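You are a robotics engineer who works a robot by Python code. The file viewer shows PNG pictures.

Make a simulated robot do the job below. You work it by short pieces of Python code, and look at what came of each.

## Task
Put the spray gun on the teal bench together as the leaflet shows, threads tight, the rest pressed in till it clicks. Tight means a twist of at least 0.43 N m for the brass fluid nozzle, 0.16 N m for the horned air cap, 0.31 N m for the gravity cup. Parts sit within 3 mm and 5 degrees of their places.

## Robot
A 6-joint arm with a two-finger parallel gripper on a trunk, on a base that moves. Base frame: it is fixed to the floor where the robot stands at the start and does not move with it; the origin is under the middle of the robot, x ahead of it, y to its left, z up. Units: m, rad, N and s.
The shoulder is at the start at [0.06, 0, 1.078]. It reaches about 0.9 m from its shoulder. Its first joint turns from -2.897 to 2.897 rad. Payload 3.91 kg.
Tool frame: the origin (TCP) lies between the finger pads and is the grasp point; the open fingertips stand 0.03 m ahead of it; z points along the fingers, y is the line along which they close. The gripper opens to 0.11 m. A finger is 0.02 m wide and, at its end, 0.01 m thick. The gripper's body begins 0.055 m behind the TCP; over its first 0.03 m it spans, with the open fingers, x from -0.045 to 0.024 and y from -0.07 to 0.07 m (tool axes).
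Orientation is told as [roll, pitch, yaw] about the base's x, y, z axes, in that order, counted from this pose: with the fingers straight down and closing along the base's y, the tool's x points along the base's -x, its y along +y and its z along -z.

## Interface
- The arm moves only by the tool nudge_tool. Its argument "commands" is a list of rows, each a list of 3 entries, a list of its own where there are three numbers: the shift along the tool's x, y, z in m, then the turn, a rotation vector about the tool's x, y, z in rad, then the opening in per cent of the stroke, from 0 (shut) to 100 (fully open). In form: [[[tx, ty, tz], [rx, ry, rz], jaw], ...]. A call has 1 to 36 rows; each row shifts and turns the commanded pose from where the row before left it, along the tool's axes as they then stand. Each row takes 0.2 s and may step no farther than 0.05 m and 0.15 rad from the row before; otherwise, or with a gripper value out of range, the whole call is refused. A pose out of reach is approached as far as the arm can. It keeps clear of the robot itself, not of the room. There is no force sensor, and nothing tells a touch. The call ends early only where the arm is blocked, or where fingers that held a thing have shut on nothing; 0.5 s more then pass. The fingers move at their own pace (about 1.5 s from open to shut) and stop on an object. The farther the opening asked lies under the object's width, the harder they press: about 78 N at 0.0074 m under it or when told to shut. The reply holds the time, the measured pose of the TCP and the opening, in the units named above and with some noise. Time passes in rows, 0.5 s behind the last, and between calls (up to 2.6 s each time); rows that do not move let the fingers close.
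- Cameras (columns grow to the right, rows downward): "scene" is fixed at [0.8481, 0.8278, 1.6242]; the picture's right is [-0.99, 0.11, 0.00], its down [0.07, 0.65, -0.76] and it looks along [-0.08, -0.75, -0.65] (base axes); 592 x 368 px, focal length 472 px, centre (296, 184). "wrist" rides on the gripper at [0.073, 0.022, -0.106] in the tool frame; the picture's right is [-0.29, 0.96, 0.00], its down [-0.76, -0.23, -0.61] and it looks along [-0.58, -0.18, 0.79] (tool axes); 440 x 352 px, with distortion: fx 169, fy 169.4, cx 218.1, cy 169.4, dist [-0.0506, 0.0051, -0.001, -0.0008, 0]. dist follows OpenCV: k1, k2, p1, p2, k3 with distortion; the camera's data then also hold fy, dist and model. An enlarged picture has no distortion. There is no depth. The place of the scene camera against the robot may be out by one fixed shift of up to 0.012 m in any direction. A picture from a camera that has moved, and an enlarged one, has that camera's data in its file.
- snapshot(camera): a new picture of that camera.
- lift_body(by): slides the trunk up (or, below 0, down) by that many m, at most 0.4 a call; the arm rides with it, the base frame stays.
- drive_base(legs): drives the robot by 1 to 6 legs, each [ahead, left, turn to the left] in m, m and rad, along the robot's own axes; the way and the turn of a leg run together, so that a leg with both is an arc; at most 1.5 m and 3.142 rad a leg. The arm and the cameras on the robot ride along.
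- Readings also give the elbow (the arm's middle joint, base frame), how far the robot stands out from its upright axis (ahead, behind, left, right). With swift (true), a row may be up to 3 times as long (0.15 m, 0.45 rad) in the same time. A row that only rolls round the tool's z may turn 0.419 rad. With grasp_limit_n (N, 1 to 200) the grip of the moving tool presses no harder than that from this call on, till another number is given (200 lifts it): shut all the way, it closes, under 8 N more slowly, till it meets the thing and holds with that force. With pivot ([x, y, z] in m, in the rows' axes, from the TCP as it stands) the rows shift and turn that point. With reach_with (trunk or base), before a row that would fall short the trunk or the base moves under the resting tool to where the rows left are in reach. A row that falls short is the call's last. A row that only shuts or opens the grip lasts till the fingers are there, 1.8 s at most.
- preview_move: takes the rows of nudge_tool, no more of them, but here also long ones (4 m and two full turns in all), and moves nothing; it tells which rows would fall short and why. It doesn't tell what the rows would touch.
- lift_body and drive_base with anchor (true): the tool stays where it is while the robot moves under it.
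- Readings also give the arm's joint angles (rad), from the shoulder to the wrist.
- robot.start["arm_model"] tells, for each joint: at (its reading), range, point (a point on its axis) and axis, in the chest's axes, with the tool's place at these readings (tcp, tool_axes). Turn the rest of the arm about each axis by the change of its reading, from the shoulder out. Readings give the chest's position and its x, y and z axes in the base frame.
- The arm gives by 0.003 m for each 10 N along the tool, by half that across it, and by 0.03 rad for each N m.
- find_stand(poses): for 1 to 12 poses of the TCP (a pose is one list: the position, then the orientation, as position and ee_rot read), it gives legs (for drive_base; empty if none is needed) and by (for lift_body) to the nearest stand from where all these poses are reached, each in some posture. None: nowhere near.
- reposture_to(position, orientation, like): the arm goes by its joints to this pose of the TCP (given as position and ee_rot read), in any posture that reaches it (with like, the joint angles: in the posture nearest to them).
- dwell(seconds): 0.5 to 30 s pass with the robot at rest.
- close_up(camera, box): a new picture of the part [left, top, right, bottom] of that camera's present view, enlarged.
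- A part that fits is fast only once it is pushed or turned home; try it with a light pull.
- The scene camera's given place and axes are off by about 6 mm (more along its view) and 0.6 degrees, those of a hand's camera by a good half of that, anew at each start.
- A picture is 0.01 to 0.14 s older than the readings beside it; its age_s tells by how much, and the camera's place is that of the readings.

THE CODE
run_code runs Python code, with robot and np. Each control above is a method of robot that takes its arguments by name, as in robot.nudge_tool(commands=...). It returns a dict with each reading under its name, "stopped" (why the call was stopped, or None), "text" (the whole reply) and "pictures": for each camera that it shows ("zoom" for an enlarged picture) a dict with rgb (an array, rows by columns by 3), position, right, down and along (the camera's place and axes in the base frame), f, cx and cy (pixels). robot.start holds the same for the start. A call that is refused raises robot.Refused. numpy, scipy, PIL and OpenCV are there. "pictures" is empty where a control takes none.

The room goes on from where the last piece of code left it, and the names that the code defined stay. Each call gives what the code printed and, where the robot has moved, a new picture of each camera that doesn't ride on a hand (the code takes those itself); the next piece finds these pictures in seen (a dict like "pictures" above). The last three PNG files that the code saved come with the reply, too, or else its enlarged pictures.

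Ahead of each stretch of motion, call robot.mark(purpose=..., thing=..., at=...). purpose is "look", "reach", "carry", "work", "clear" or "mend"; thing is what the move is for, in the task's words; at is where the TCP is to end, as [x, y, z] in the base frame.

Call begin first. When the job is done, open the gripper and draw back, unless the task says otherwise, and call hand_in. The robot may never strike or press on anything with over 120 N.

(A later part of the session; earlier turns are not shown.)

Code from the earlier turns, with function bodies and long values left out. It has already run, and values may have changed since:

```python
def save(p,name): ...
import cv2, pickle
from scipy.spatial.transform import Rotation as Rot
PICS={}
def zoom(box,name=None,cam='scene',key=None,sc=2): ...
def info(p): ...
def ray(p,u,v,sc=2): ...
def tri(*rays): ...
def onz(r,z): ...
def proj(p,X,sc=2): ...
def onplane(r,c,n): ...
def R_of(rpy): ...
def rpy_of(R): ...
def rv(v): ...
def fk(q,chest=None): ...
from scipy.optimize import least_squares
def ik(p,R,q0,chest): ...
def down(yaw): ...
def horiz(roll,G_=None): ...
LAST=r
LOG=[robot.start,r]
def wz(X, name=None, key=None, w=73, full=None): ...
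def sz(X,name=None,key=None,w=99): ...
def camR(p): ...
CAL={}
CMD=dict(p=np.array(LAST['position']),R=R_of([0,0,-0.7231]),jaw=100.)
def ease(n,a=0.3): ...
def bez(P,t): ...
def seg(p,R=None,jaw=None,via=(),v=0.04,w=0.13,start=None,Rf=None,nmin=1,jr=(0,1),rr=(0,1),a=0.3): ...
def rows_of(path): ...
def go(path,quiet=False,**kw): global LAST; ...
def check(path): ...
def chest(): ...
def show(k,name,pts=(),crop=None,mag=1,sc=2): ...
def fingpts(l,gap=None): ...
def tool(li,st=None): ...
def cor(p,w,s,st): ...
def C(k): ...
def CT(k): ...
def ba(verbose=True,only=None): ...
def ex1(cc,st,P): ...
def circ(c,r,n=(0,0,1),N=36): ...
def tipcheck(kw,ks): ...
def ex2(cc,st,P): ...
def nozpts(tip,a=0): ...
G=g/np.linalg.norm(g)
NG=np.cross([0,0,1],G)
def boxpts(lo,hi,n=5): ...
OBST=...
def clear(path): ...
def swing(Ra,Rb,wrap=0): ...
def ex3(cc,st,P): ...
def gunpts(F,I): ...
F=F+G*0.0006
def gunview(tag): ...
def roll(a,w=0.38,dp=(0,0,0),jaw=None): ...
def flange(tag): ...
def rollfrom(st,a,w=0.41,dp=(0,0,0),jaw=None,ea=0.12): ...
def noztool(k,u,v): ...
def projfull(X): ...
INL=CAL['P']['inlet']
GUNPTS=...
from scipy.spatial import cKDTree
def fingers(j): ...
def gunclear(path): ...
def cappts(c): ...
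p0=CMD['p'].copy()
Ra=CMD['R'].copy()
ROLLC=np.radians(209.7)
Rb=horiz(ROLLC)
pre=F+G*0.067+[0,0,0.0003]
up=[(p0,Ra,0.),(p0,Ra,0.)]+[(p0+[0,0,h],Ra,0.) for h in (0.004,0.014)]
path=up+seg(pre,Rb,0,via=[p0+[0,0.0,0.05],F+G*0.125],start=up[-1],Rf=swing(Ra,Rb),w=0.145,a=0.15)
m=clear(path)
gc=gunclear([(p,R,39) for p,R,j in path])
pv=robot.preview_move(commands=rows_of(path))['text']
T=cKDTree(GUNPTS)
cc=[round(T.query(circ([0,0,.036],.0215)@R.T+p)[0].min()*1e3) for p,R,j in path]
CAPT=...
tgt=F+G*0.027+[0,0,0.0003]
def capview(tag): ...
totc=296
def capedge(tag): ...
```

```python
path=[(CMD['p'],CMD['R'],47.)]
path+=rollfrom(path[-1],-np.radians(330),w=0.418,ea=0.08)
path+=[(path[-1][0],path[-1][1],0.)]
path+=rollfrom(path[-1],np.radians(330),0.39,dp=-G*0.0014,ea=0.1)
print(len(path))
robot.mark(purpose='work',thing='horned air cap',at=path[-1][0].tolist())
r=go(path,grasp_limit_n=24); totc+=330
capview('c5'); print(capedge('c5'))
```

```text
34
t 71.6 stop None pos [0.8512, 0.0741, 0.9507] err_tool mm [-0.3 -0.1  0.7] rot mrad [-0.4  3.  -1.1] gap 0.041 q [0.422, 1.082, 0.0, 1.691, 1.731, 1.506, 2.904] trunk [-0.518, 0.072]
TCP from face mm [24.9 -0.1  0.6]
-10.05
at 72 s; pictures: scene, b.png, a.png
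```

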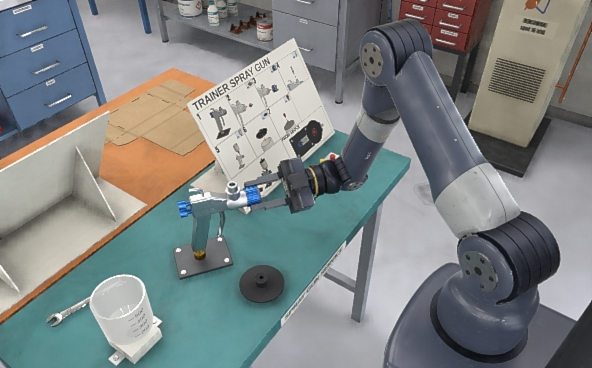

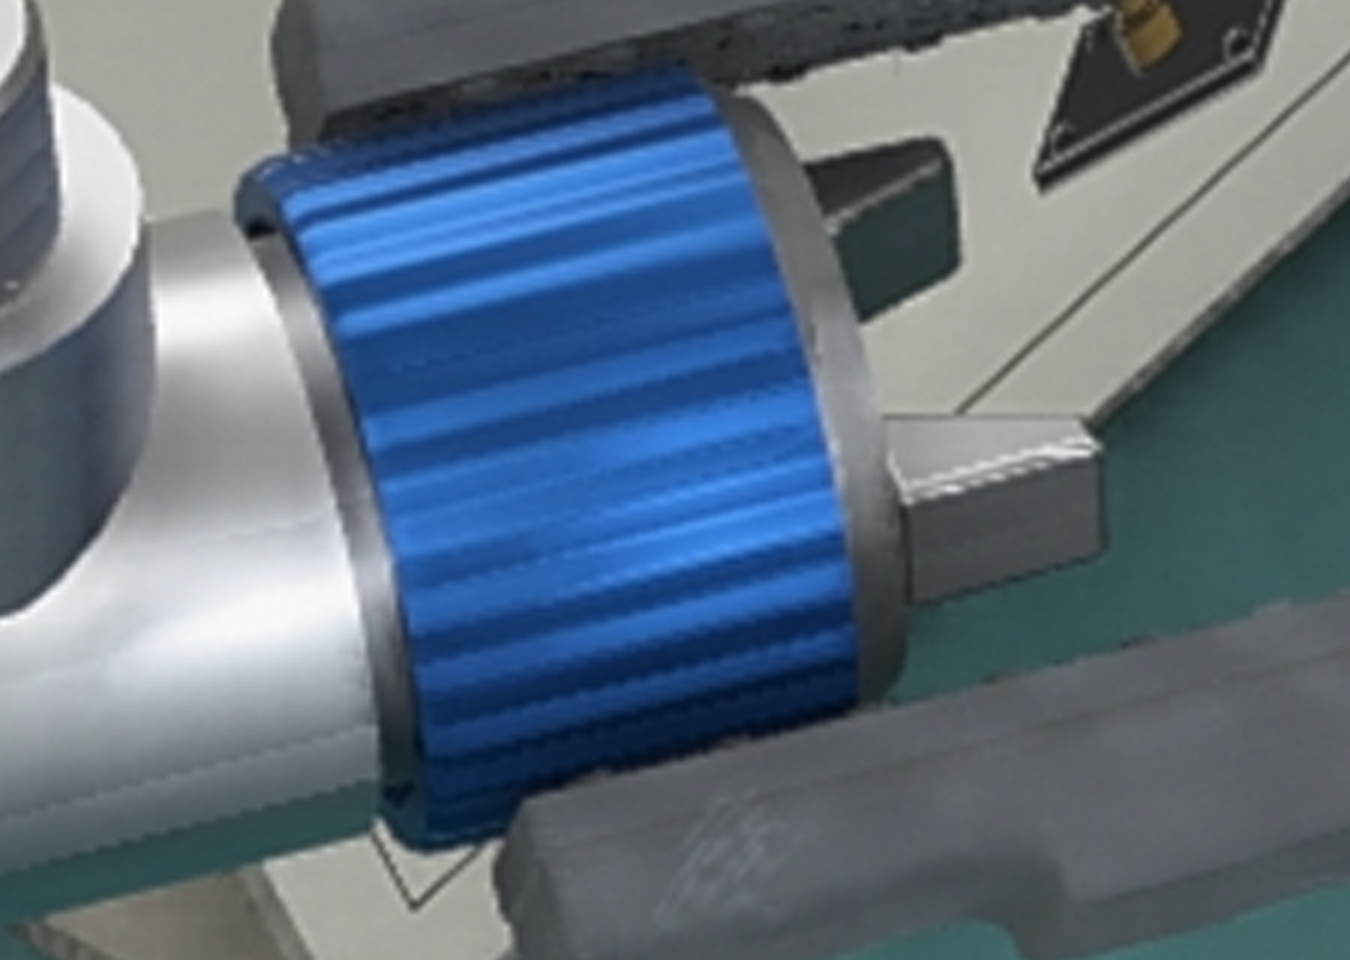

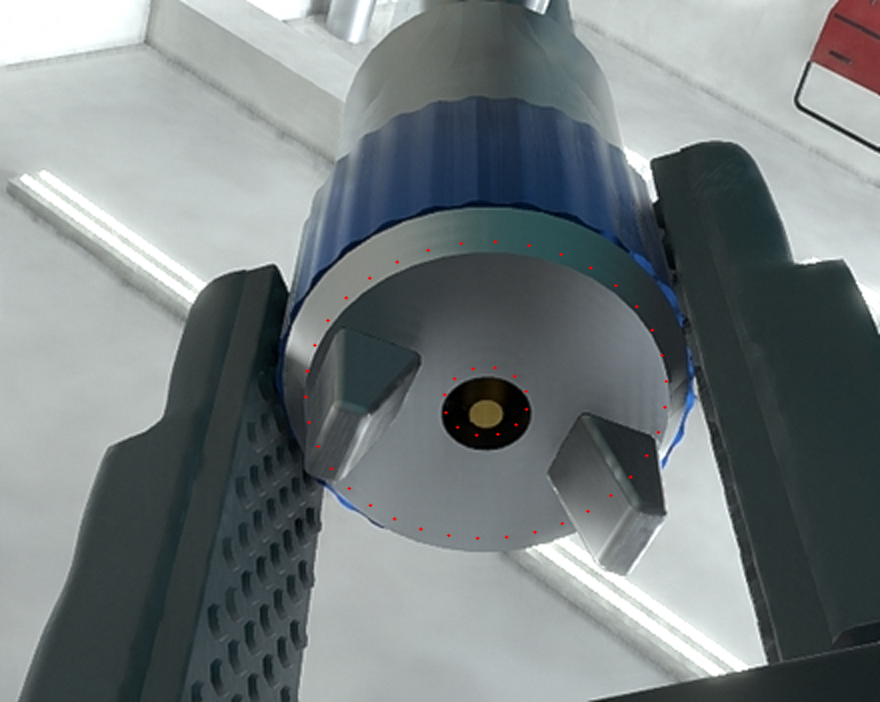

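```python
def lag(r):
    Rcm=camR(r['cam'])@rv(CAL['tn'][3:]).T; q,e=ik(r['cmd']['p'],r['cmd']['R'],r['joint angles'],chest())
    v=-1e3*np.array([r['er'][2],Rot.from_matrix(r['cmd']['R'].T@Rcm).as_rotvec()[2],r['joint angles'][6]-q[6]]); print('  lag',np.round(v,1)); return v.mean()
path=[(CMD['p'],CMD['R'],47.)]
path+=rollfrom(path[-1],-np.radians(330),w=0.418,ea=0.08)
path+=[(path[-1][0],path[-1][1],0.)]
path+=rollfrom(path[-1],np.radians(82),0.36,dp=-G*0.0003,ea=0.1)
robot.mark(purpose='work',thing='horned air cap',at=path[-1][0].tolist())
r=go(path); totc+=82
for a in (180,68):
    if lag(r)>5: break
    r=go(roll(np.radians(a),0.38,dp=-G*0.0015*a/360)); totc+=a
lag(r); print(totc)
capview('c6'); print(capedge('c6'))
```

```text
t 77.9 stop None pos [0.8515, 0.0743, 0.9508] err_tool mm [0.1 0.5 0.7] rot mrad [ 0.7  0.2 -3.3] gap 0.0408 q [0.422, 1.084, 0.0, 1.689, 1.73, 1.51, -1.426] trunk [-0.518, 0.072]
  lag [3.3 6.2 5. ]
t 80.5 stop None pos [0.8517, 0.0742, 0.9499] err_tool mm [-0.2  0.5  0.1] rot mrad [ 1.1  0.4 -1.3] gap 0.0408 q [0.419, 1.086, 0.0, 1.688, 1.735, 1.511, 1.719] trunk [-0.518, 0.072]
  lag [ 1.3 -0.6  2.2]
t 81.6 stop None pos [0.852, 0.0743, 0.9499] err_tool mm [0.3 0.4 0.2] rot mrad [ 0.5  0.2 -1.1] gap 0.0408 q [0.419, 1.084, 0.0, 1.689, 1.735, 1.508, 2.906] trunk [-0.518, 0.072]
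  lag [ 1.1 -1.4  2. ]
956
TCP from face mm [24.1 -0.1 -0.2]
-11.55
at 82 s; pictures: scene, b.png, a.png
```

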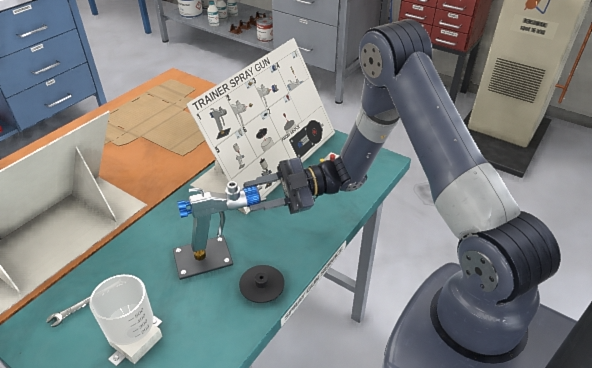

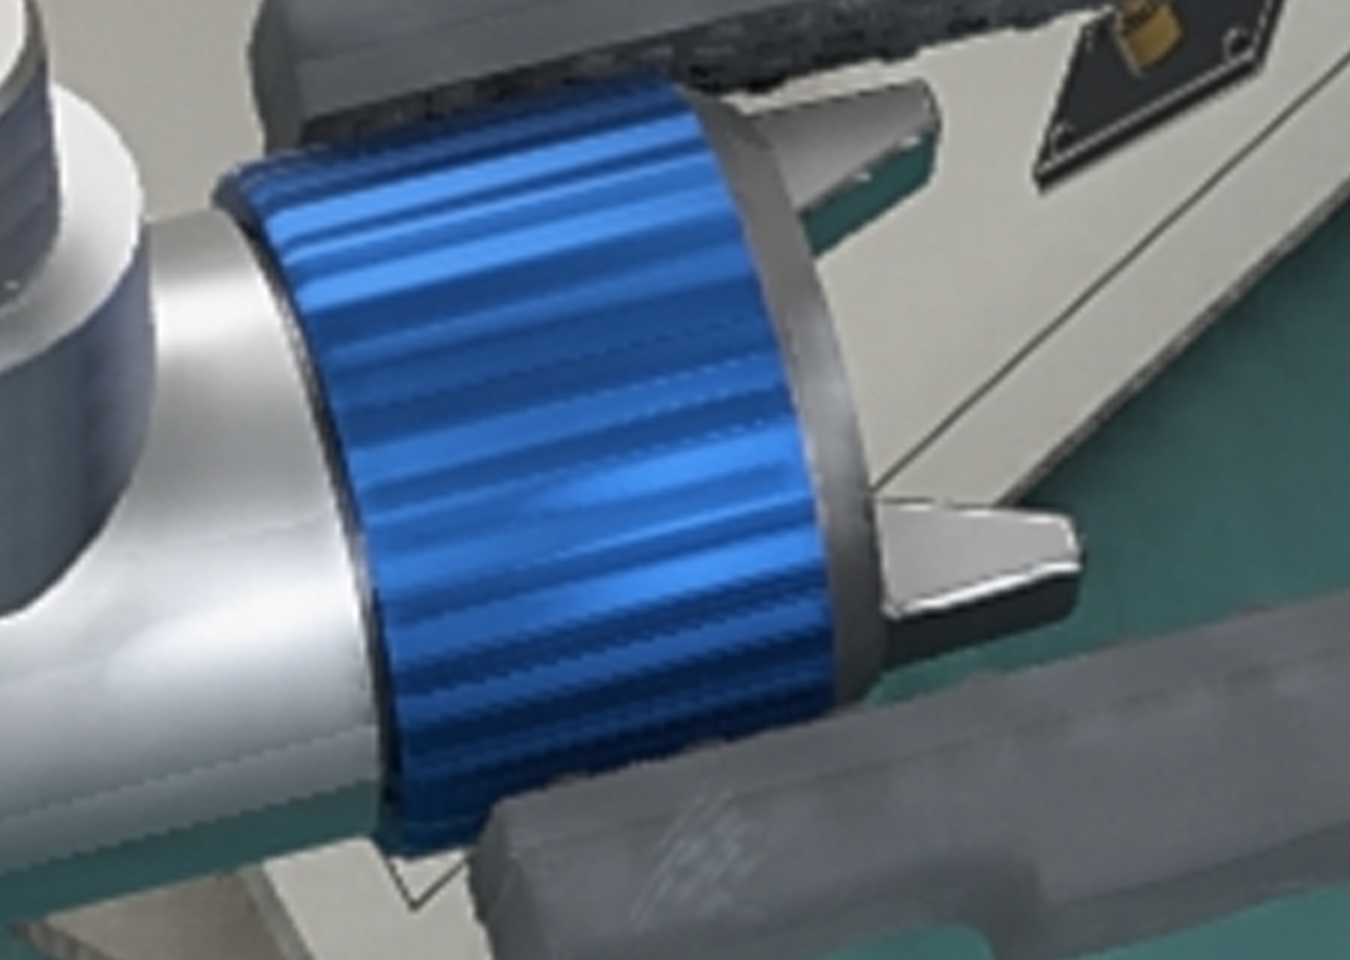

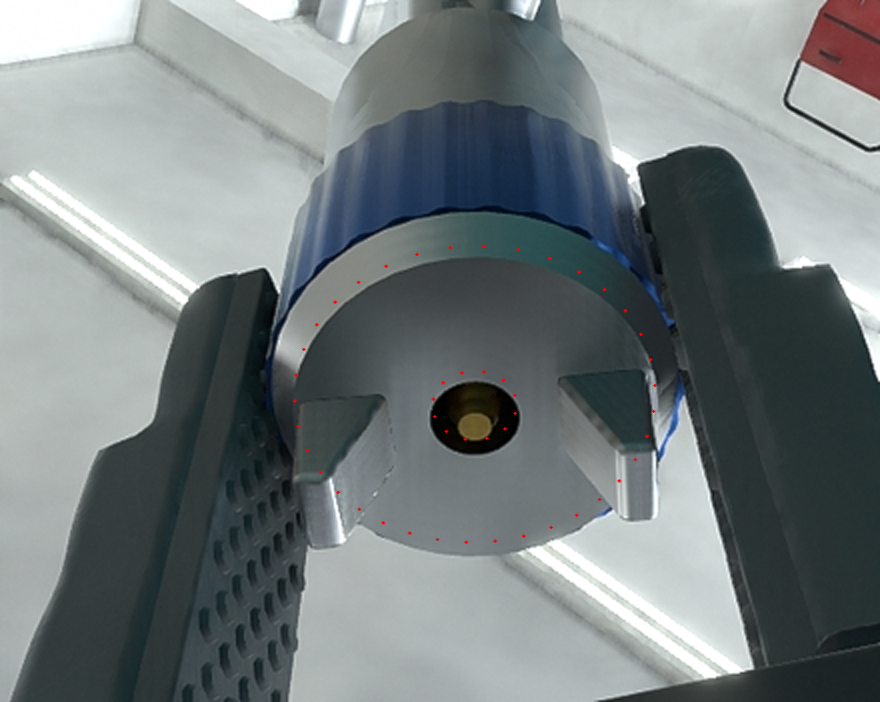

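```python
path=[(CMD['p'],CMD['R'],47.)]
path+=rollfrom(path[-1],-np.radians(330),w=0.418,ea=0.08)
path+=[(path[-1][0],path[-1][1],0.)]
path+=rollfrom(path[-1],np.radians(100),0.36,dp=-G*0.0004,ea=0.1)
robot.mark(purpose='work',thing='horned air cap',at=path[-1][0].tolist())
r=go(path,grasp_limit_n=35); totc+=100
if lag(r)<9:
    r=go(roll(np.radians(14),0.15)); totc+=14; lag(r)
print(totc)
capview('c7'); print(capedge('c7'))
```

```text
t 87.7 stop None pos [0.8518, 0.0743, 0.95] err_tool mm [ 0.1 -0.4 -0.4] rot mrad [ 0.   2.2 -3.5] gap 0.0411 q [0.419, 1.086, 0.0, 1.686, 1.731, 1.51, -1.11] trunk [-0.518, 0.072]
  lag [3.5 3.2 3.9]
t 88.4 stop None pos [0.8519, 0.0743, 0.95] err_tool mm [-0.  -0.4 -0.3] rot mrad [ 1.5  2.1 -8.8] gap 0.0411 q [0.419, 1.086, 0.0, 1.686, 1.733, 1.51, -0.871] trunk [-0.518, 0.072]
  lag [8.8 8.4 9.4]
1070
TCP from face mm [24.2 -0.1 -0.1]
-12.0
at 88 s; pictures: scene, b.png, a.png
```

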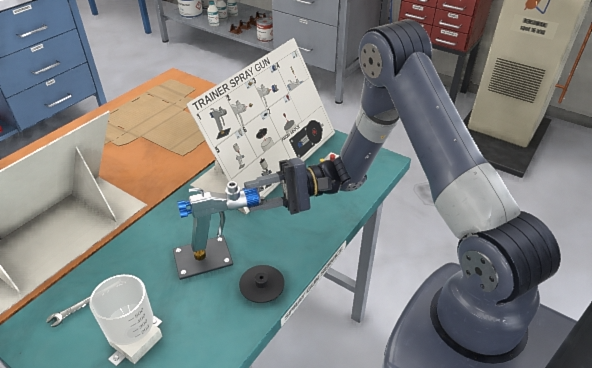

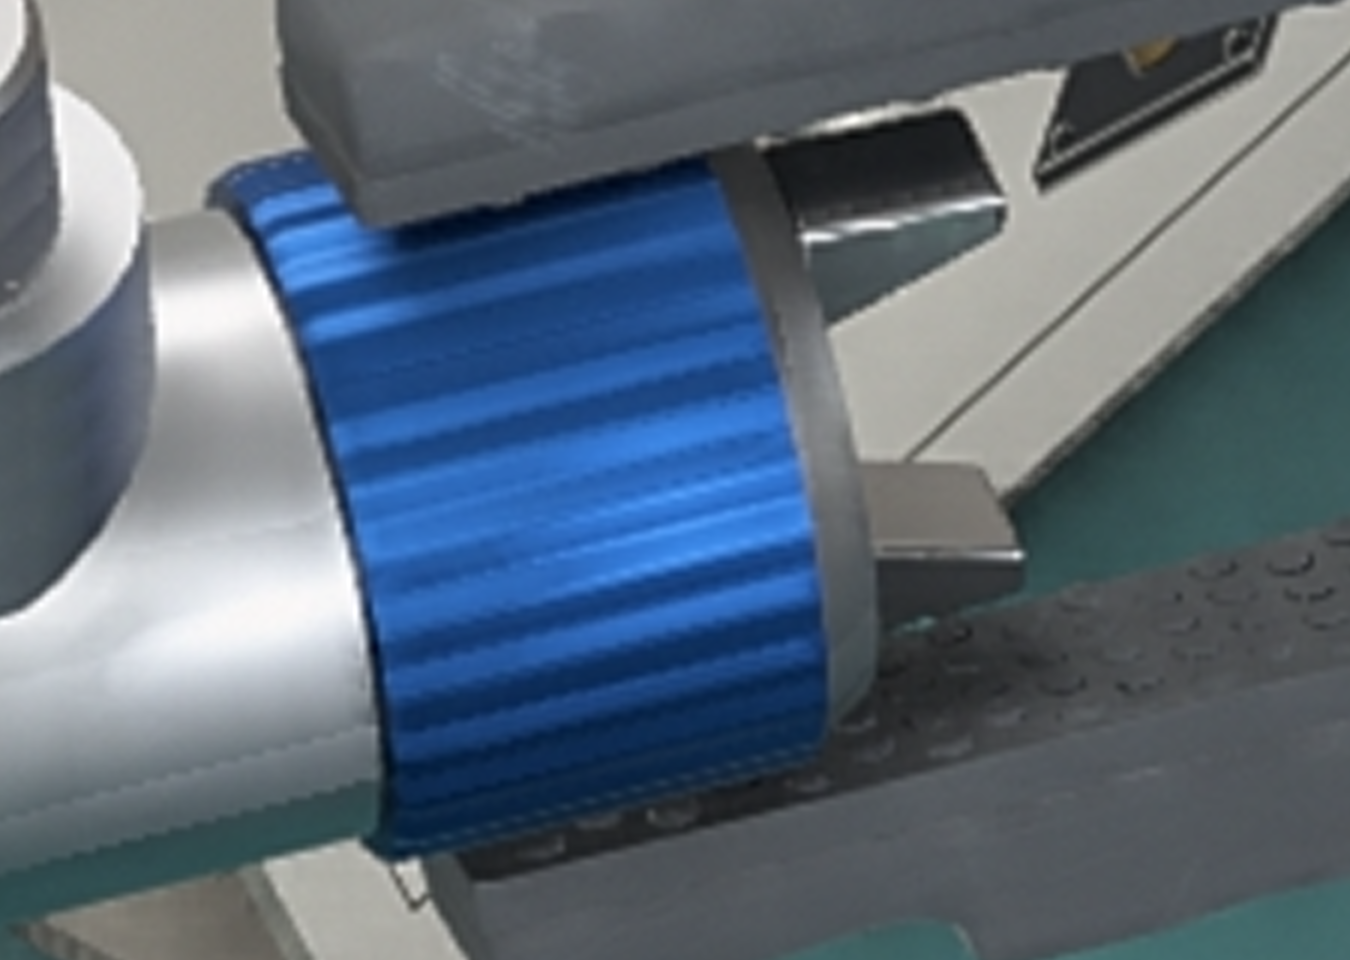

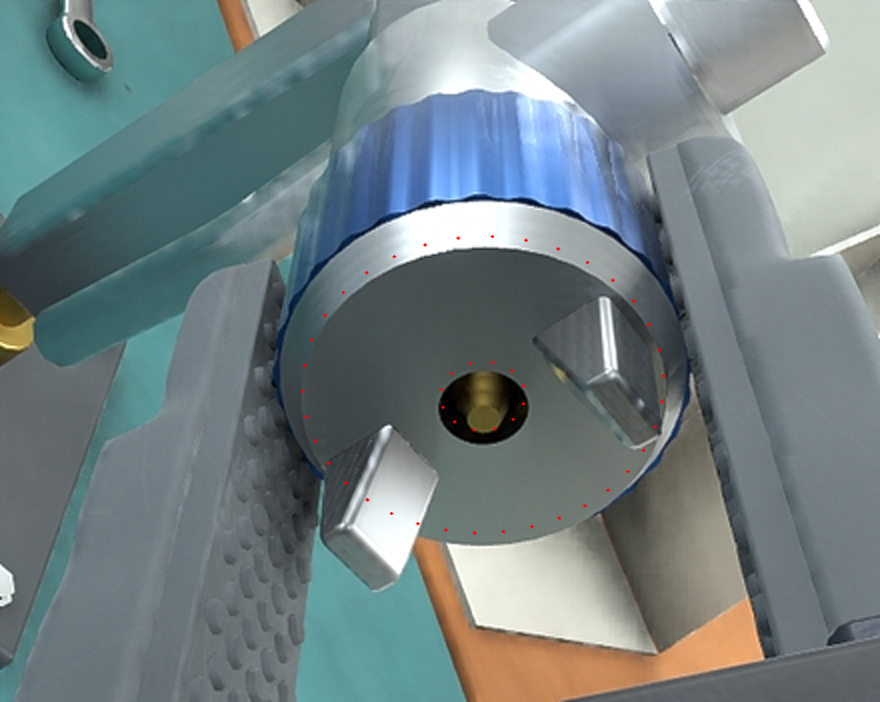

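```python
def hornang(k,a,b,z=-0.0085):
    A=onplane(ray(CT(k),*a),np.array([0,0,z]),np.array([0,0,1.])); B=onplane(ray(CT(k),*b),np.array([0,0,z]),np.array([0,0,1.]))
    t,Rt=tool(PICS[k]['li']); d=horiz(0).T@Rt@(A-B); return (np.degrees(np.arctan2(d[1],d[0]))+90)%180-90,np.linalg.norm(A-B)
print(hornang('w_c7',(623,410),(365,557)))
a=onplane(ray(C('s_c7'),983,165),F+G*0.032,G); b=onplane(ray(C('s_c7'),1005,525),F+G*0.032,G); print(horiz(0).T@(a-F),horiz(0).T@(b-F))
show('w_c7','a.png',[[(623,410),(365,557)]],crop=[280,260,700,620],mag=2)
```

```text
(np.float64(-0.3369801809851225), np.float64(0.02869055868390171))
[ 0.1478 -0.1331 -0.032 ] [ 0.0807 -0.1393 -0.032 ]
at 88 s; pictures: a.png
```

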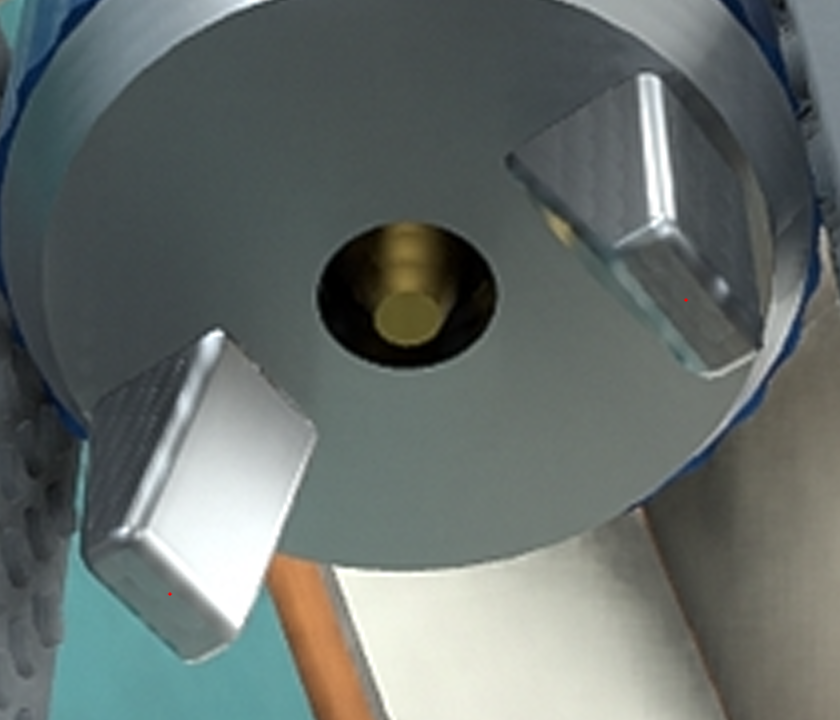

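```python
r=go(roll(np.radians(4.0),0.15)); totc+=4; lag(r)
capview('c8'); show('w_c8','a.png',crop=[280,260,700,620],mag=2)
```

```text
t 88.8 stop None pos [0.8519, 0.0743, 0.95] err_tool mm [-0.  -0.4 -0.3] rot mrad [  0.5   3.9 -13.6] gap 0.0411 q [0.419, 1.086, 0.0, 1.686, 1.733, 1.508, -0.806] trunk [-0.518, 0.072]
  lag [13.6 14.6 14.2]
TCP from face mm [24.2 -0.1 -0.1]
at 89 s; pictures: scene, b.png, a.png
```

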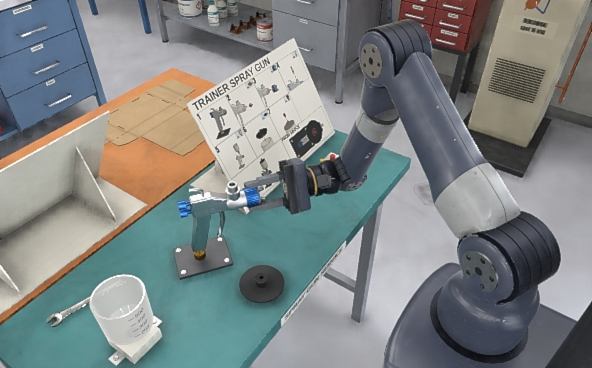

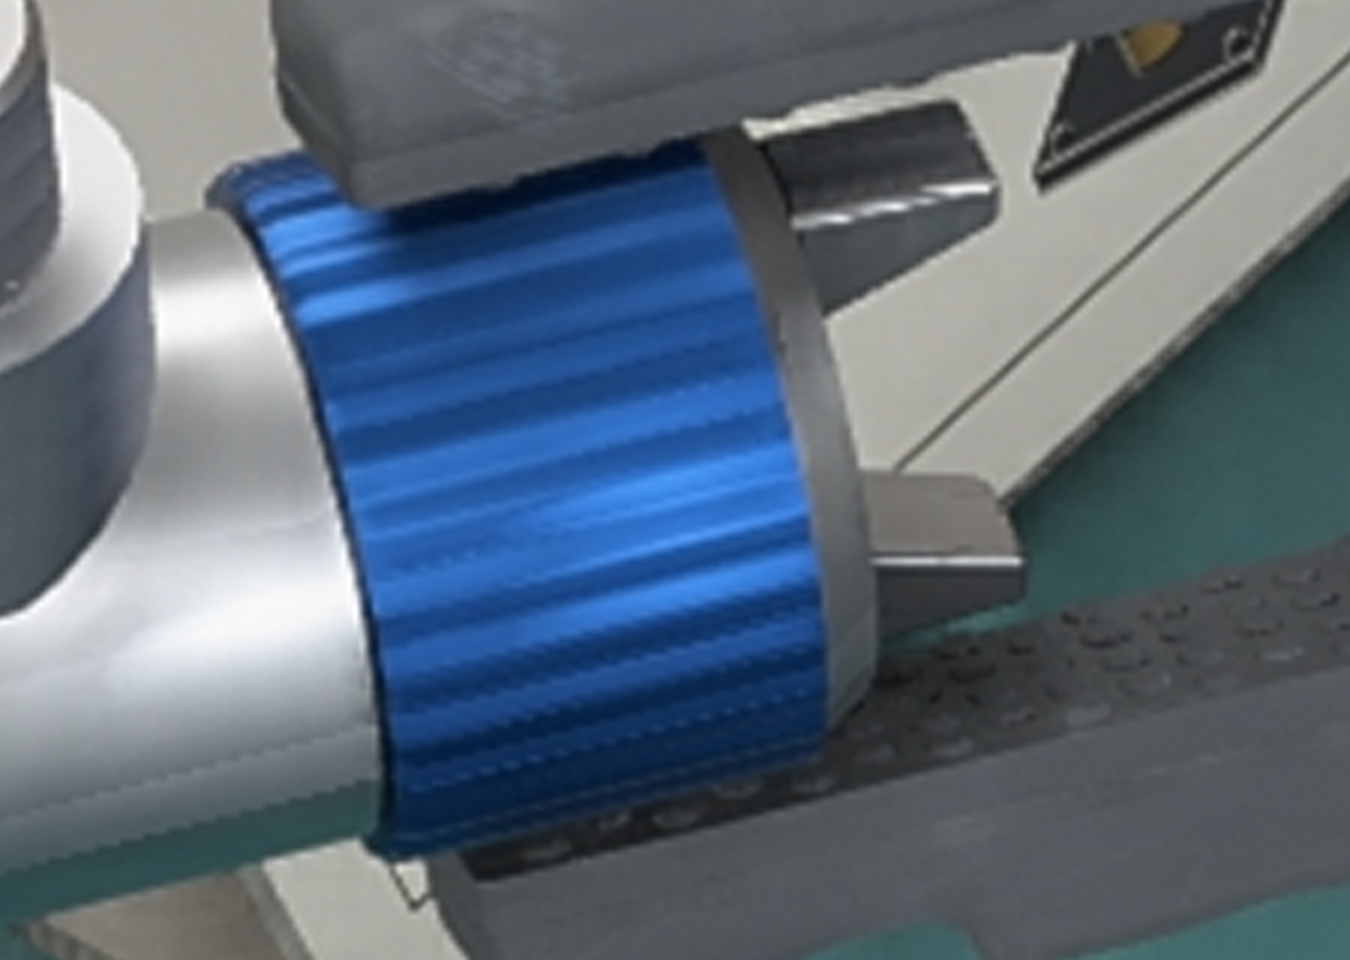

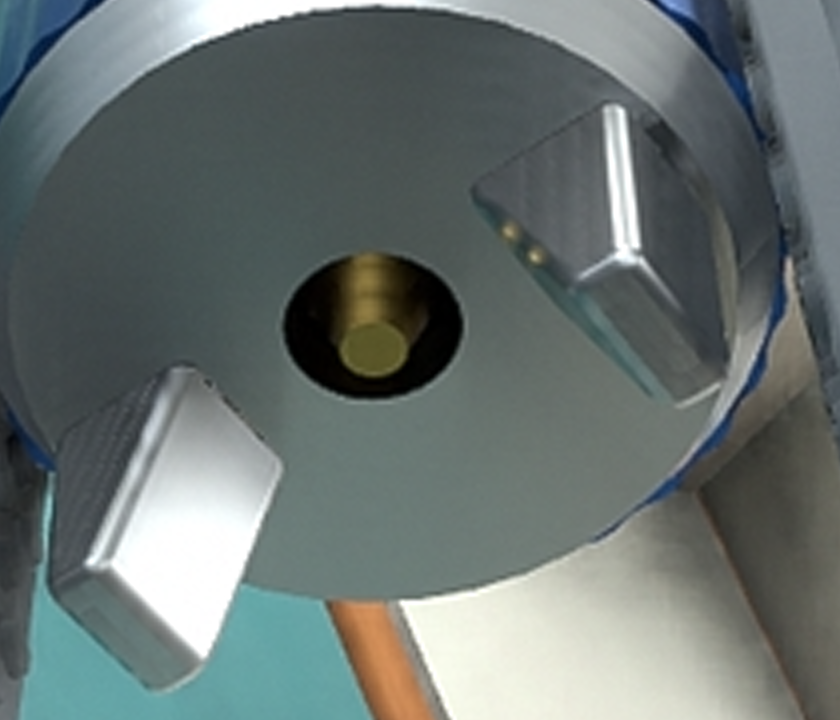

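```python
FT=CAL['P']['filt_top']; print(FT)
GUNPTS=np.r_[GUNPTS,circ(F+G*.017,.0213,G),circ(F+G*.003,.0213,G),circ(F-G*.011,.0213,G),[F+G*.032+[0,0,.016],F+G*.032-[0,0,.016]]]
def filtpts(c,s=-1): return np.r_[circ(c,.0055,N=12),circ(c+[0,0,s*.003],.0055,N=12),circ(c+[0,0,s*.030],.0062,N=12),circ(c+[0,0,s*.030],.0085,N=20),circ(c+[0,0,s*.033],.0085,N=20)]
show('s_block','c.png',[proj(C('s_block'),filtpts(FT))],crop=[540,210,700,400],mag=4)
p0=CMD['p'].copy(); Ra=CMD['R'].copy(); YF=np.radians(40)
grasp=np.array([FT[0],FT[1],0.8548])
back=[(p0,Ra,52.)]+[(p0+G*d,Ra,52.) for d in (0.006,0.02,0.042)]
path=back+seg(grasp,down(YF),22,via=[p0+G*0.11,[FT[0],FT[1],0.99],[FT[0],FT[1],0.94]],start=back[-1],Rf=swing(Ra,down(YF)),w=0.149,a=0.15,rr=(0,0.78),jr=(0.1,0.7))
o=check(path); m=clear(path); gc=gunclear(path); pv=robot.preview_move(commands=rows_of(path))['text']; print(pv); print(np.array([x[0]-grasp for x in path[-9:]]))
```

```text
[ 0.6851 -0.1476  0.8538]
34 rows; qmin [ 0.4194  0.7929  0.      1.0716 -0.0002  0.9785 -1.9142  0.    ] 
 qmax [ 0.6301  1.0906  0.      1.7176  1.7342  1.5458 -0.7918  0.    ] 
 end [ 0.4936  1.0906  0.      1.0716 -0.0002  0.9785 -1.9142  0.    ]
{'cap': 0.019, 'filt': 0.055, 'lid': 0.092, 'cup': 0.325, 'bench': 0.062, 'leaflet': 0.046}
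hand [47, 53, 67, 89, 90, 94, 100, 108, 118, 125, 132, 138, 142, 145, 149, 152, 154, 154, 156, 159, 163, 170, 178, 188, 198, 208, 213, 216, 218, 218, 218, 218, 218, 218] 
fingers [9, 7, 8, 14, 15, 16, 19, 24, 32, 41, 48, 57, 67, 79, 91, 103, 116, 130, 143, 158, 173, 188, 204, 220, 234, 245, 251, 254, 256, 256, 257, 257, 257, 258]
every row is in reach
[[0.0037 0.0111 0.0714]
 [0.0019 0.0059 0.06  ]
 [0.0009 0.0027 0.0478]
 [0.0003 0.001  0.0352]
 [0.0001 0.0002 0.0225]
 [0.     0.     0.0127]
 [0.     0.     0.0056]
 [0.     0.     0.0014]
 [0.     0.     0.    ]]
at 89 s; pictures: scene, c.png
```

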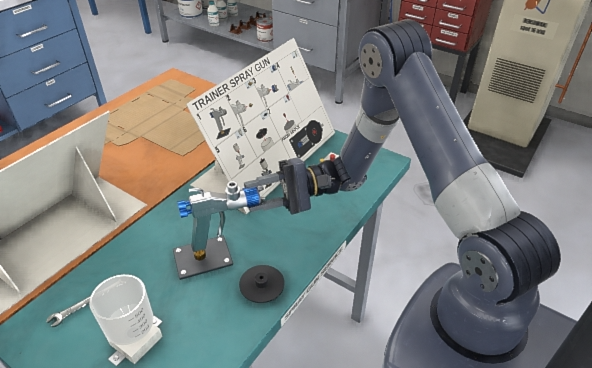

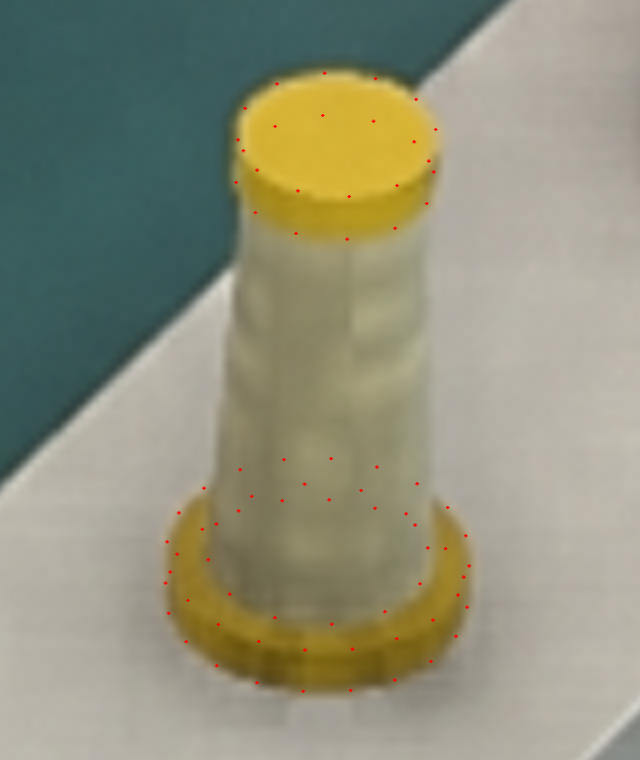

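```python
del OBST['cap']
robot.mark(purpose='reach',thing='cup filter',at=grasp.tolist())
go(path)
wz(FT-[0,0,.015],None,'w_f1',80); sz(FT,'b.png','s_f1')
t,Rt=tool(len(LOG)-1); print(Rt.T@(FT-t))
show('w_f1','a.png',[proj(CT('w_f1'),filtpts(np.array([0,0,0.001]),1))])
```

```text
t 96.2 stop None pos [0.6855, -0.1485, 0.8534] err_tool mm [ 0.3 -0.9  1.4] rot mrad [ 2.  -1.  -0.9] gap 0.0238 q [0.494, 1.091, 0.0, 1.073, 0.002, 0.974, -1.915] trunk [-0.518, 0.072]
[-0.0003  0.0009 -0.0004]
at 96 s; pictures: scene, b.png, a.png
```

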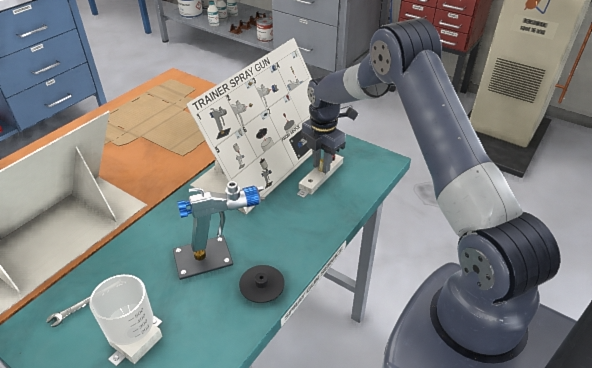

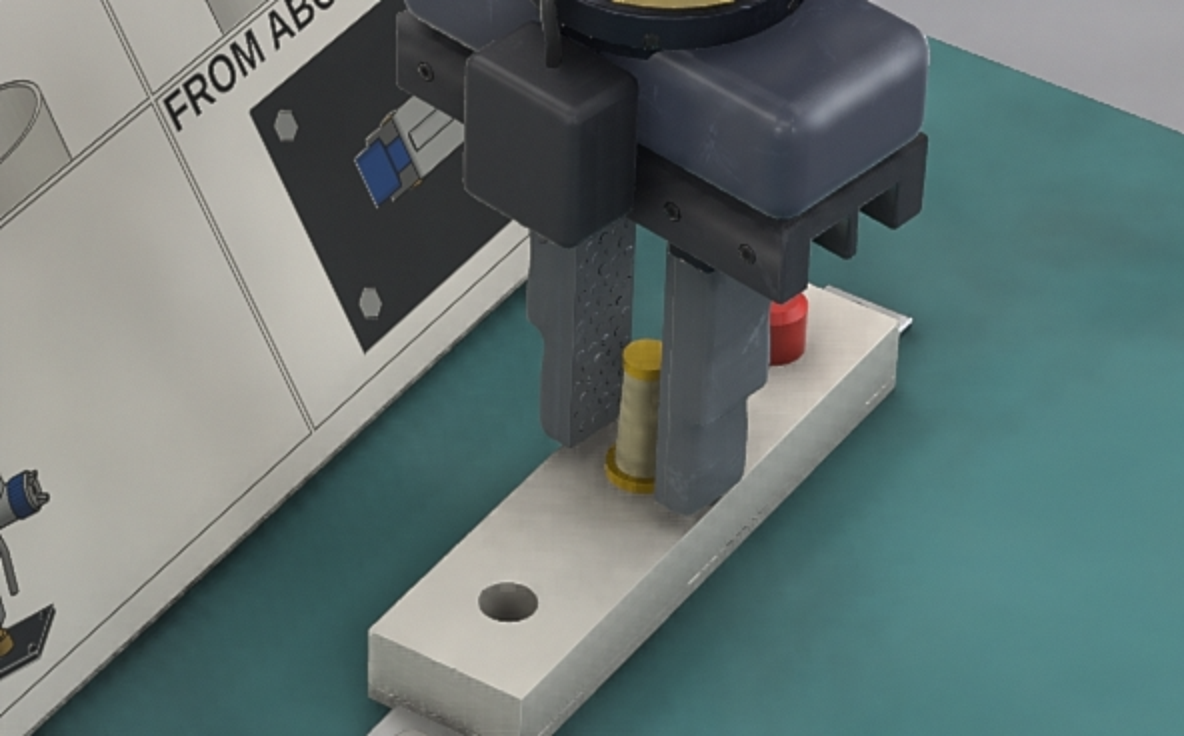

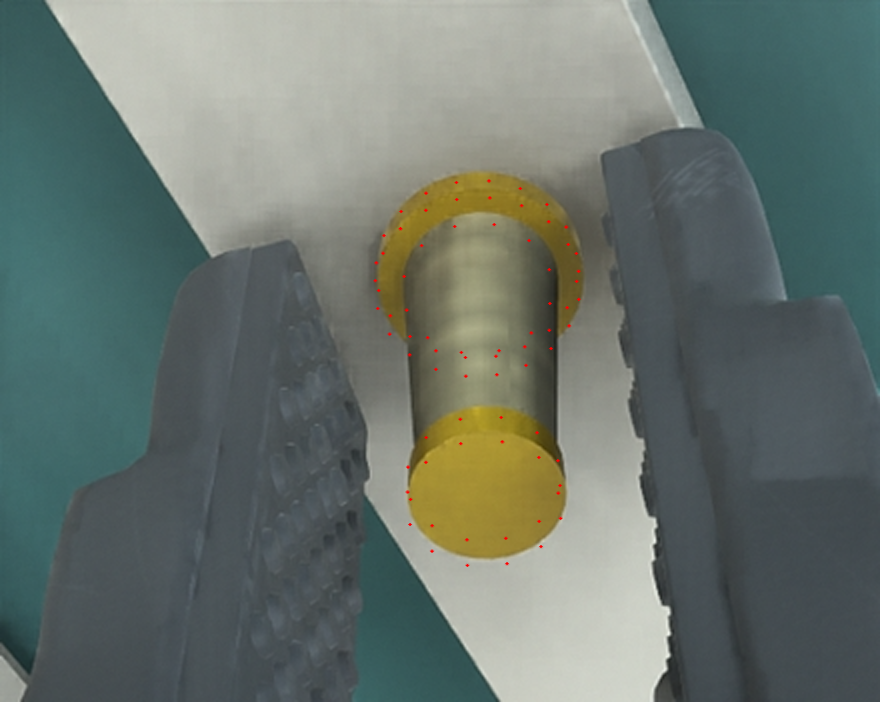

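```python
def locate(li,wobs,sobs):
    # hand position from wrist sightings of known points and scene sightings of hand points
    l=LOG[li]; Rt=R_of(l['ee_rot']); t0=np.array(l['position'])
    def f(t):
        res=[(t-t0)/0.001]
        for k,X,u,v in wobs: res.append((proj(CT(k),Rt.T@(X-t))-[u,v])/2)
        for k,x,u,v in sobs: res.append((proj(C(k),t+Rt@x)-[u,v])/1.5)
        return np.concatenate(res)
    s=least_squares(f,t0,x_scale=.001); print('hand',s.x,'res',np.round(s.fun,1),'| cam',l['cam']['position']-Rt@CAL['tn'][:3],'fk',fk(l['joint angles'],chest())[0],'cmd',l['cmd']['p']); return s.x,Rt
t,Rt=locate(len(LOG)-1,[('w_f1',FT,488,495)],[('s_f1',np.array([-.0096,-.0131,.0296]),571,446)]); print(Rt.T@(FT-t))
```

```text
hand [ 0.6856 -0.1477  0.8553] res [ 0.1  0.8  1.9 -0.2  0.5 -1.1 -0.2] | cam [ 0.6859 -0.1476  0.8542] fk [ 0.6853 -0.1478  0.8539] cmd [ 0.6851 -0.1476  0.8548]
[0.0003 0.0003 0.0016]
at 96 s; pictures: none, as the robot has not moved
```

```python
p0=CMD['p'].copy(); Ra=CMD['R'].copy(); Rb=down(np.radians(60))
pre=np.array([INL[0],INL[1],1.057])
up=[(p0+[0,0,h],Ra,0.) for h in (0.004,0.013,0.027,0.045)]
rest=seg(pre,Rb,0,via=[p0+[0,0.0,0.2],pre+[-0.03,-0.03,0.06]],start=up[-1],v=0.045,a=0.22)
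path=up+rest[1:]
o=check(path); m=clear(path); gc=gunclear([(p,R,10) for p,R,j in path]); pv=robot.preview_move(commands=rows_of(path))['text']; print(pv)
if pv.startswith('every') and gc>20 and m>0.02:
    r=go([(p0,Ra,0.)],grasp_limit_n=30)
    if 0.009<r['finger_gap']<0.013:
        robot.mark(purpose='carry',thing='cup filter',at=pre.tolist())
        go(path)
        wz(INL+[0,0,.025],None,'w_f2',90); sz(INL+[0,0,.015],None,'s_f2')
        t,Rt=tool(len(LOG)-1); print(Rt.T@(INL-t))
        FP=filtpts(np.array([0,0,0.001]),1); IP=np.r_[circ(INL,.0065,N=16),circ(INL-[0,0,.001],.0103),circ(INL-[0,0,.014],.015)]
        show('w_f2','a.png',[proj(CT('w_f2'),FP),proj(C('w_f2'),IP)],crop=[280,100,680,620],mag=2)
        show('s_f2','b.png',[proj(C('s_f2'),FP@Rt.T+t),proj(C('s_f2'),INL+np.outer(np.linspace(0,.06,13),[0,0,1]))],crop=[400,120,800,560],mag=2)
```

```text
15 rows; qmin [-0.1058  0.6305  0.      1.0673 -0.0007  0.9853 -1.9421  0.    ] 
 qmax [ 0.4936  1.0828  0.      1.1786 -0.0001  1.3444 -1.6637  0.    ] 
 end [-0.1058  0.6664  0.      1.1786 -0.0007  1.2956 -1.6637  0.    ]
{'filt': 0.059, 'lid': 0.28, 'cup': 0.255, 'bench': 0.112, 'leaflet': 0.048}
hand [218, 219, 219, 219, 217, 209, 196, 183, 172, 161, 147, 140, 134, 123, 117] 
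fingers [258, 258, 258, 258, 254, 237, 208, 177, 146, 117, 95, 73, 49, 38, 32]
every row is in reach
t 97.7 stop None pos [0.6855, -0.1484, 0.8537] err_tool mm [ 0.2 -0.8  1.1] rot mrad [ 3.   5.  -0.9] gap 0.0106 q [0.492, 1.089, 0.0, 1.077, -0.003, 0.97, -1.911] trunk [-0.518, 0.072]
t 101.7 stop None pos [0.9099, 0.0908, 1.054] err_tool mm [-2.5 -0.3  3. ] rot mrad [ 2.   8.  -4.8] gap 0.0106 q [-0.112, 0.667, 0.0, 1.183, -0.005, 1.288, -1.662] trunk [-0.518, 0.072]
[0.002  0.0004 0.0585]
at 102 s; pictures: scene, a.png, b.png
```

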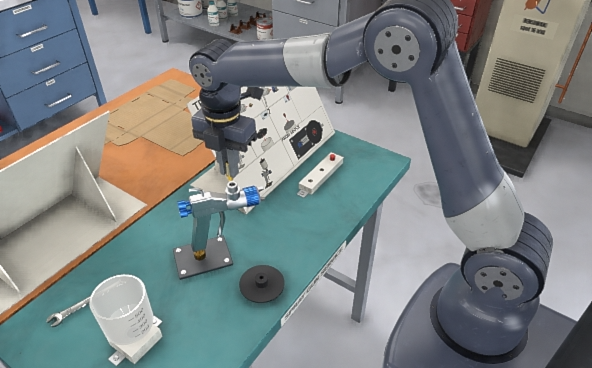

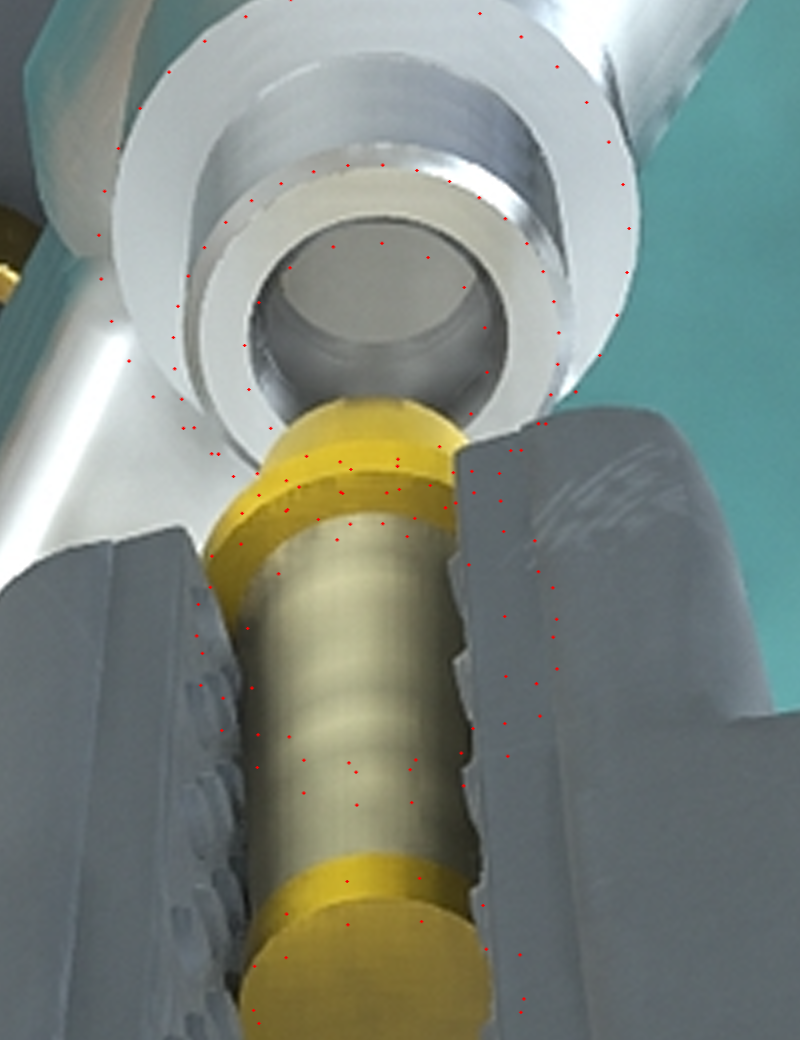

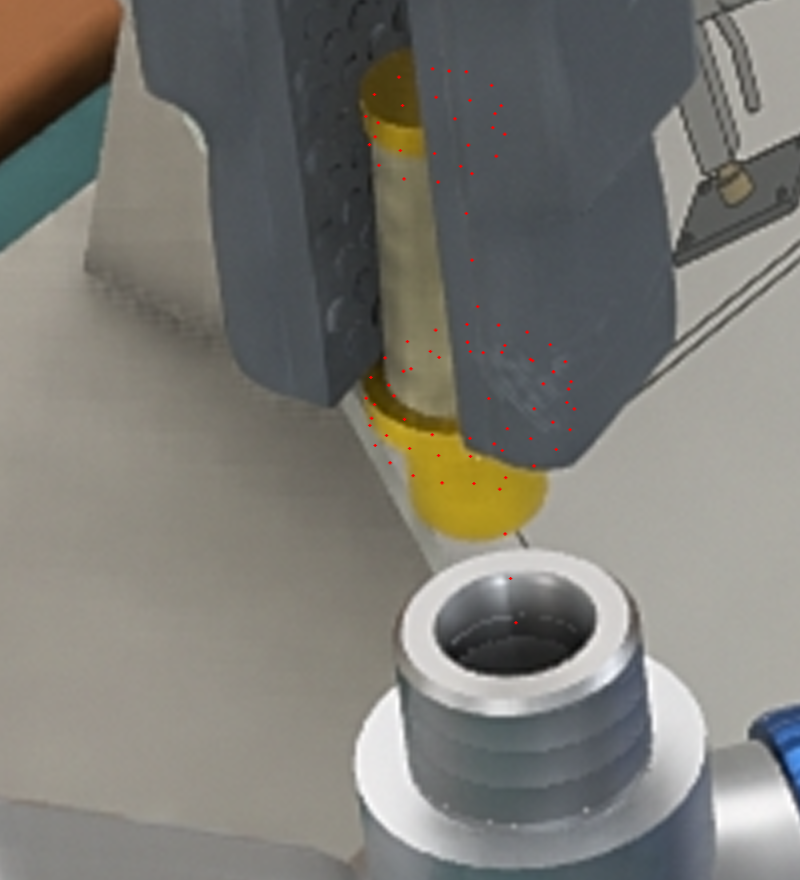

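```python
cm=robot.snapshot(camera='wrist')['pictures']['wrist']; Rt=camR(cm)@rv(CAL['tn'][3:]).T
print(cm['position']-Rt@CAL['tn'][:3],rpy_of(Rt),CMD['p'],fk(LAST['joint angles'],chest())[0])
print(np.array([l['chest position']+l['robot x, y, heading']+l['chest axes'][2][:2]+l['chest axes'][0][1:2] for l in LOG[1::3]]))
wz(INL+[0,0,.030],'a.png','w_f3',80); sz(INL+[0,0,.015],None,'s_f3'); show('s_f3','b.png',crop=[400,120,800,560],mag=2)
```

```text
[0.9108 0.0902 1.0558] [-0.0025  0.0058  1.0514] [0.9084 0.0888 1.057 ] [0.9098 0.0907 1.0554]
[[ 0.4418  0.4281  1.0789  0.4437  0.4291 -0.726   0.0002  0.     -0.6617]
 [ 0.4424  0.4277  1.0779  0.4435  0.4291 -0.726   0.0007 -0.0008 -0.6615]
 [ 0.4416  0.4277  1.0777  0.4434  0.4291 -0.726  -0.0002 -0.0006 -0.6618]
 [ 0.4425  0.4276  1.0779  0.4435  0.4291 -0.726   0.0006 -0.0006 -0.6615]
 [ 0.4424  0.4275  1.0778  0.4435  0.4291 -0.726   0.0005 -0.0008 -0.6614]
 [ 0.4425  0.4279  1.0779  0.4435  0.4291 -0.726   0.0006 -0.0003 -0.6615]
 [ 0.4428  0.428   1.0779  0.4436  0.4291 -0.726   0.0009 -0.0003 -0.6614]
 [ 0.4416  0.4272  1.0777  0.4436  0.4291 -0.726   0.0002 -0.0006 -0.6615]
 [ 0.4417  0.4281  1.077   0.4435  0.429  -0.726   0.0004 -0.0005 -0.6616]
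 [ 0.4417  0.4281  1.077   0.4435  0.4291 -0.726   0.0004 -0.0005 -0.6615]
 [ 0.4419  0.4277  1.077   0.4435  0.4291 -0.726   0.0006 -0.0008 -0.6615]]
at 102 s; pictures: a.png, b.png
```

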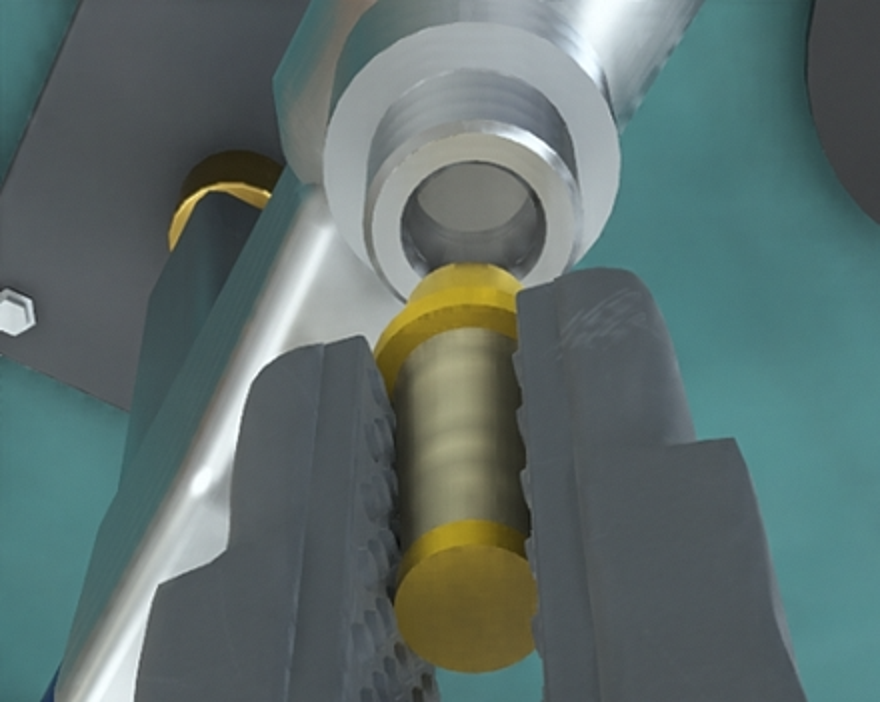

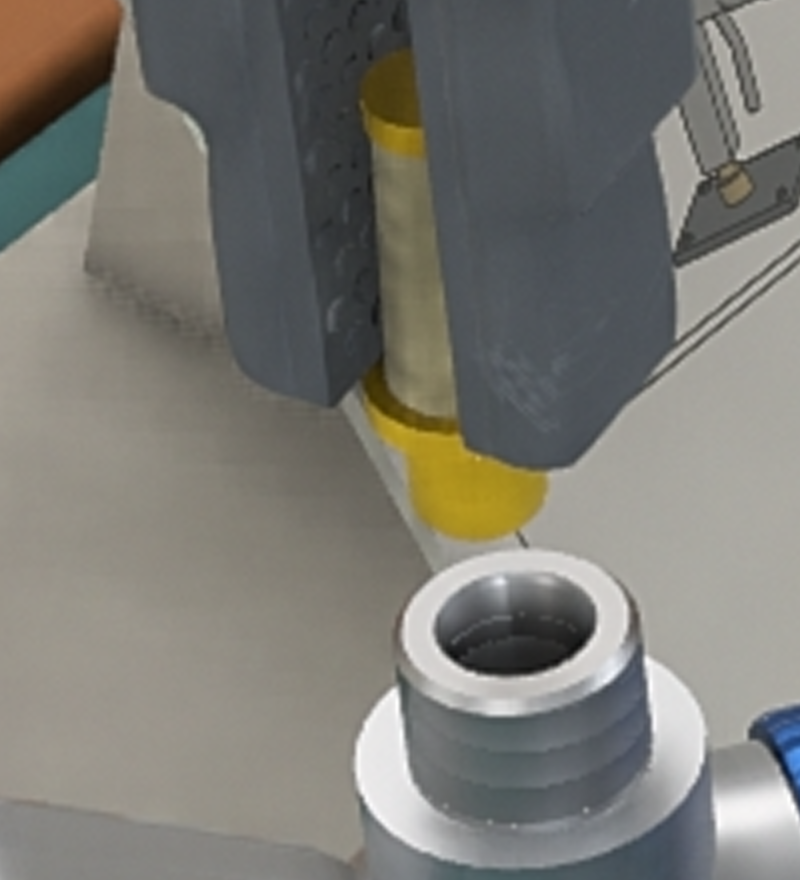

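```python
li=len(LOG)-1
t,Rt=locate(li,[('w_f3',INL,473,226)],[('s_f3',np.array([-.0096,-.0064,.0296]),565.5,323)]); print(t-INL)
print(onplane(ray(CT('w_f3'),472,608),np.array([0,0,.001]),np.array([0,0,1.])))
off=(t-INL)*[1,1,0]
tgt=CMD['p']-0.6*off-[0,0,0.0115]
robot.mark(purpose='carry',thing='cup filter',at=tgt.tolist())
go(seg(tgt,v=0.004))
def inview(tag,h=0.02):
    wz(INL+[0,0,h],'a.png','w_'+tag,80); sz(INL+[0,0,.015],None,'s_'+tag); show('s_'+tag,'b.png',[proj(C('s_'+tag),INL+np.outer(np.linspace(0,.04,9),[0,0,1]))],crop=[400,120,800,560],mag=2)
    print('TCP from inlet',np.round((np.array(LAST['position'])-INL)*1e3,1))
inview('f4')
```

```text
hand [0.9107 0.0907 1.056 ] res [ 0.8 -0.1  2.  -0.2  0.5 -0.4  0.4] | cam [0.9106 0.09   1.0556] fk [0.9098 0.0907 1.0554] cmd [0.9084 0.0888 1.057 ]
[0.0023 0.0018 0.0605]
[ 0.0012 -0.0002  0.001 ]
t 102.9 stop None pos [0.9079, 0.0891, 1.0458] err_tool mm [-1.6 -0.1 -0.3] rot mrad [ 2.   8.  -4.8] gap 0.0106 q [-0.106, 0.675, 0.0, 1.203, -0.005, 1.26, -1.665] trunk [-0.518, 0.072]
TCP from inlet [-0.5  0.3 50.3]
at 103 s; pictures: scene, a.png, b.png
```

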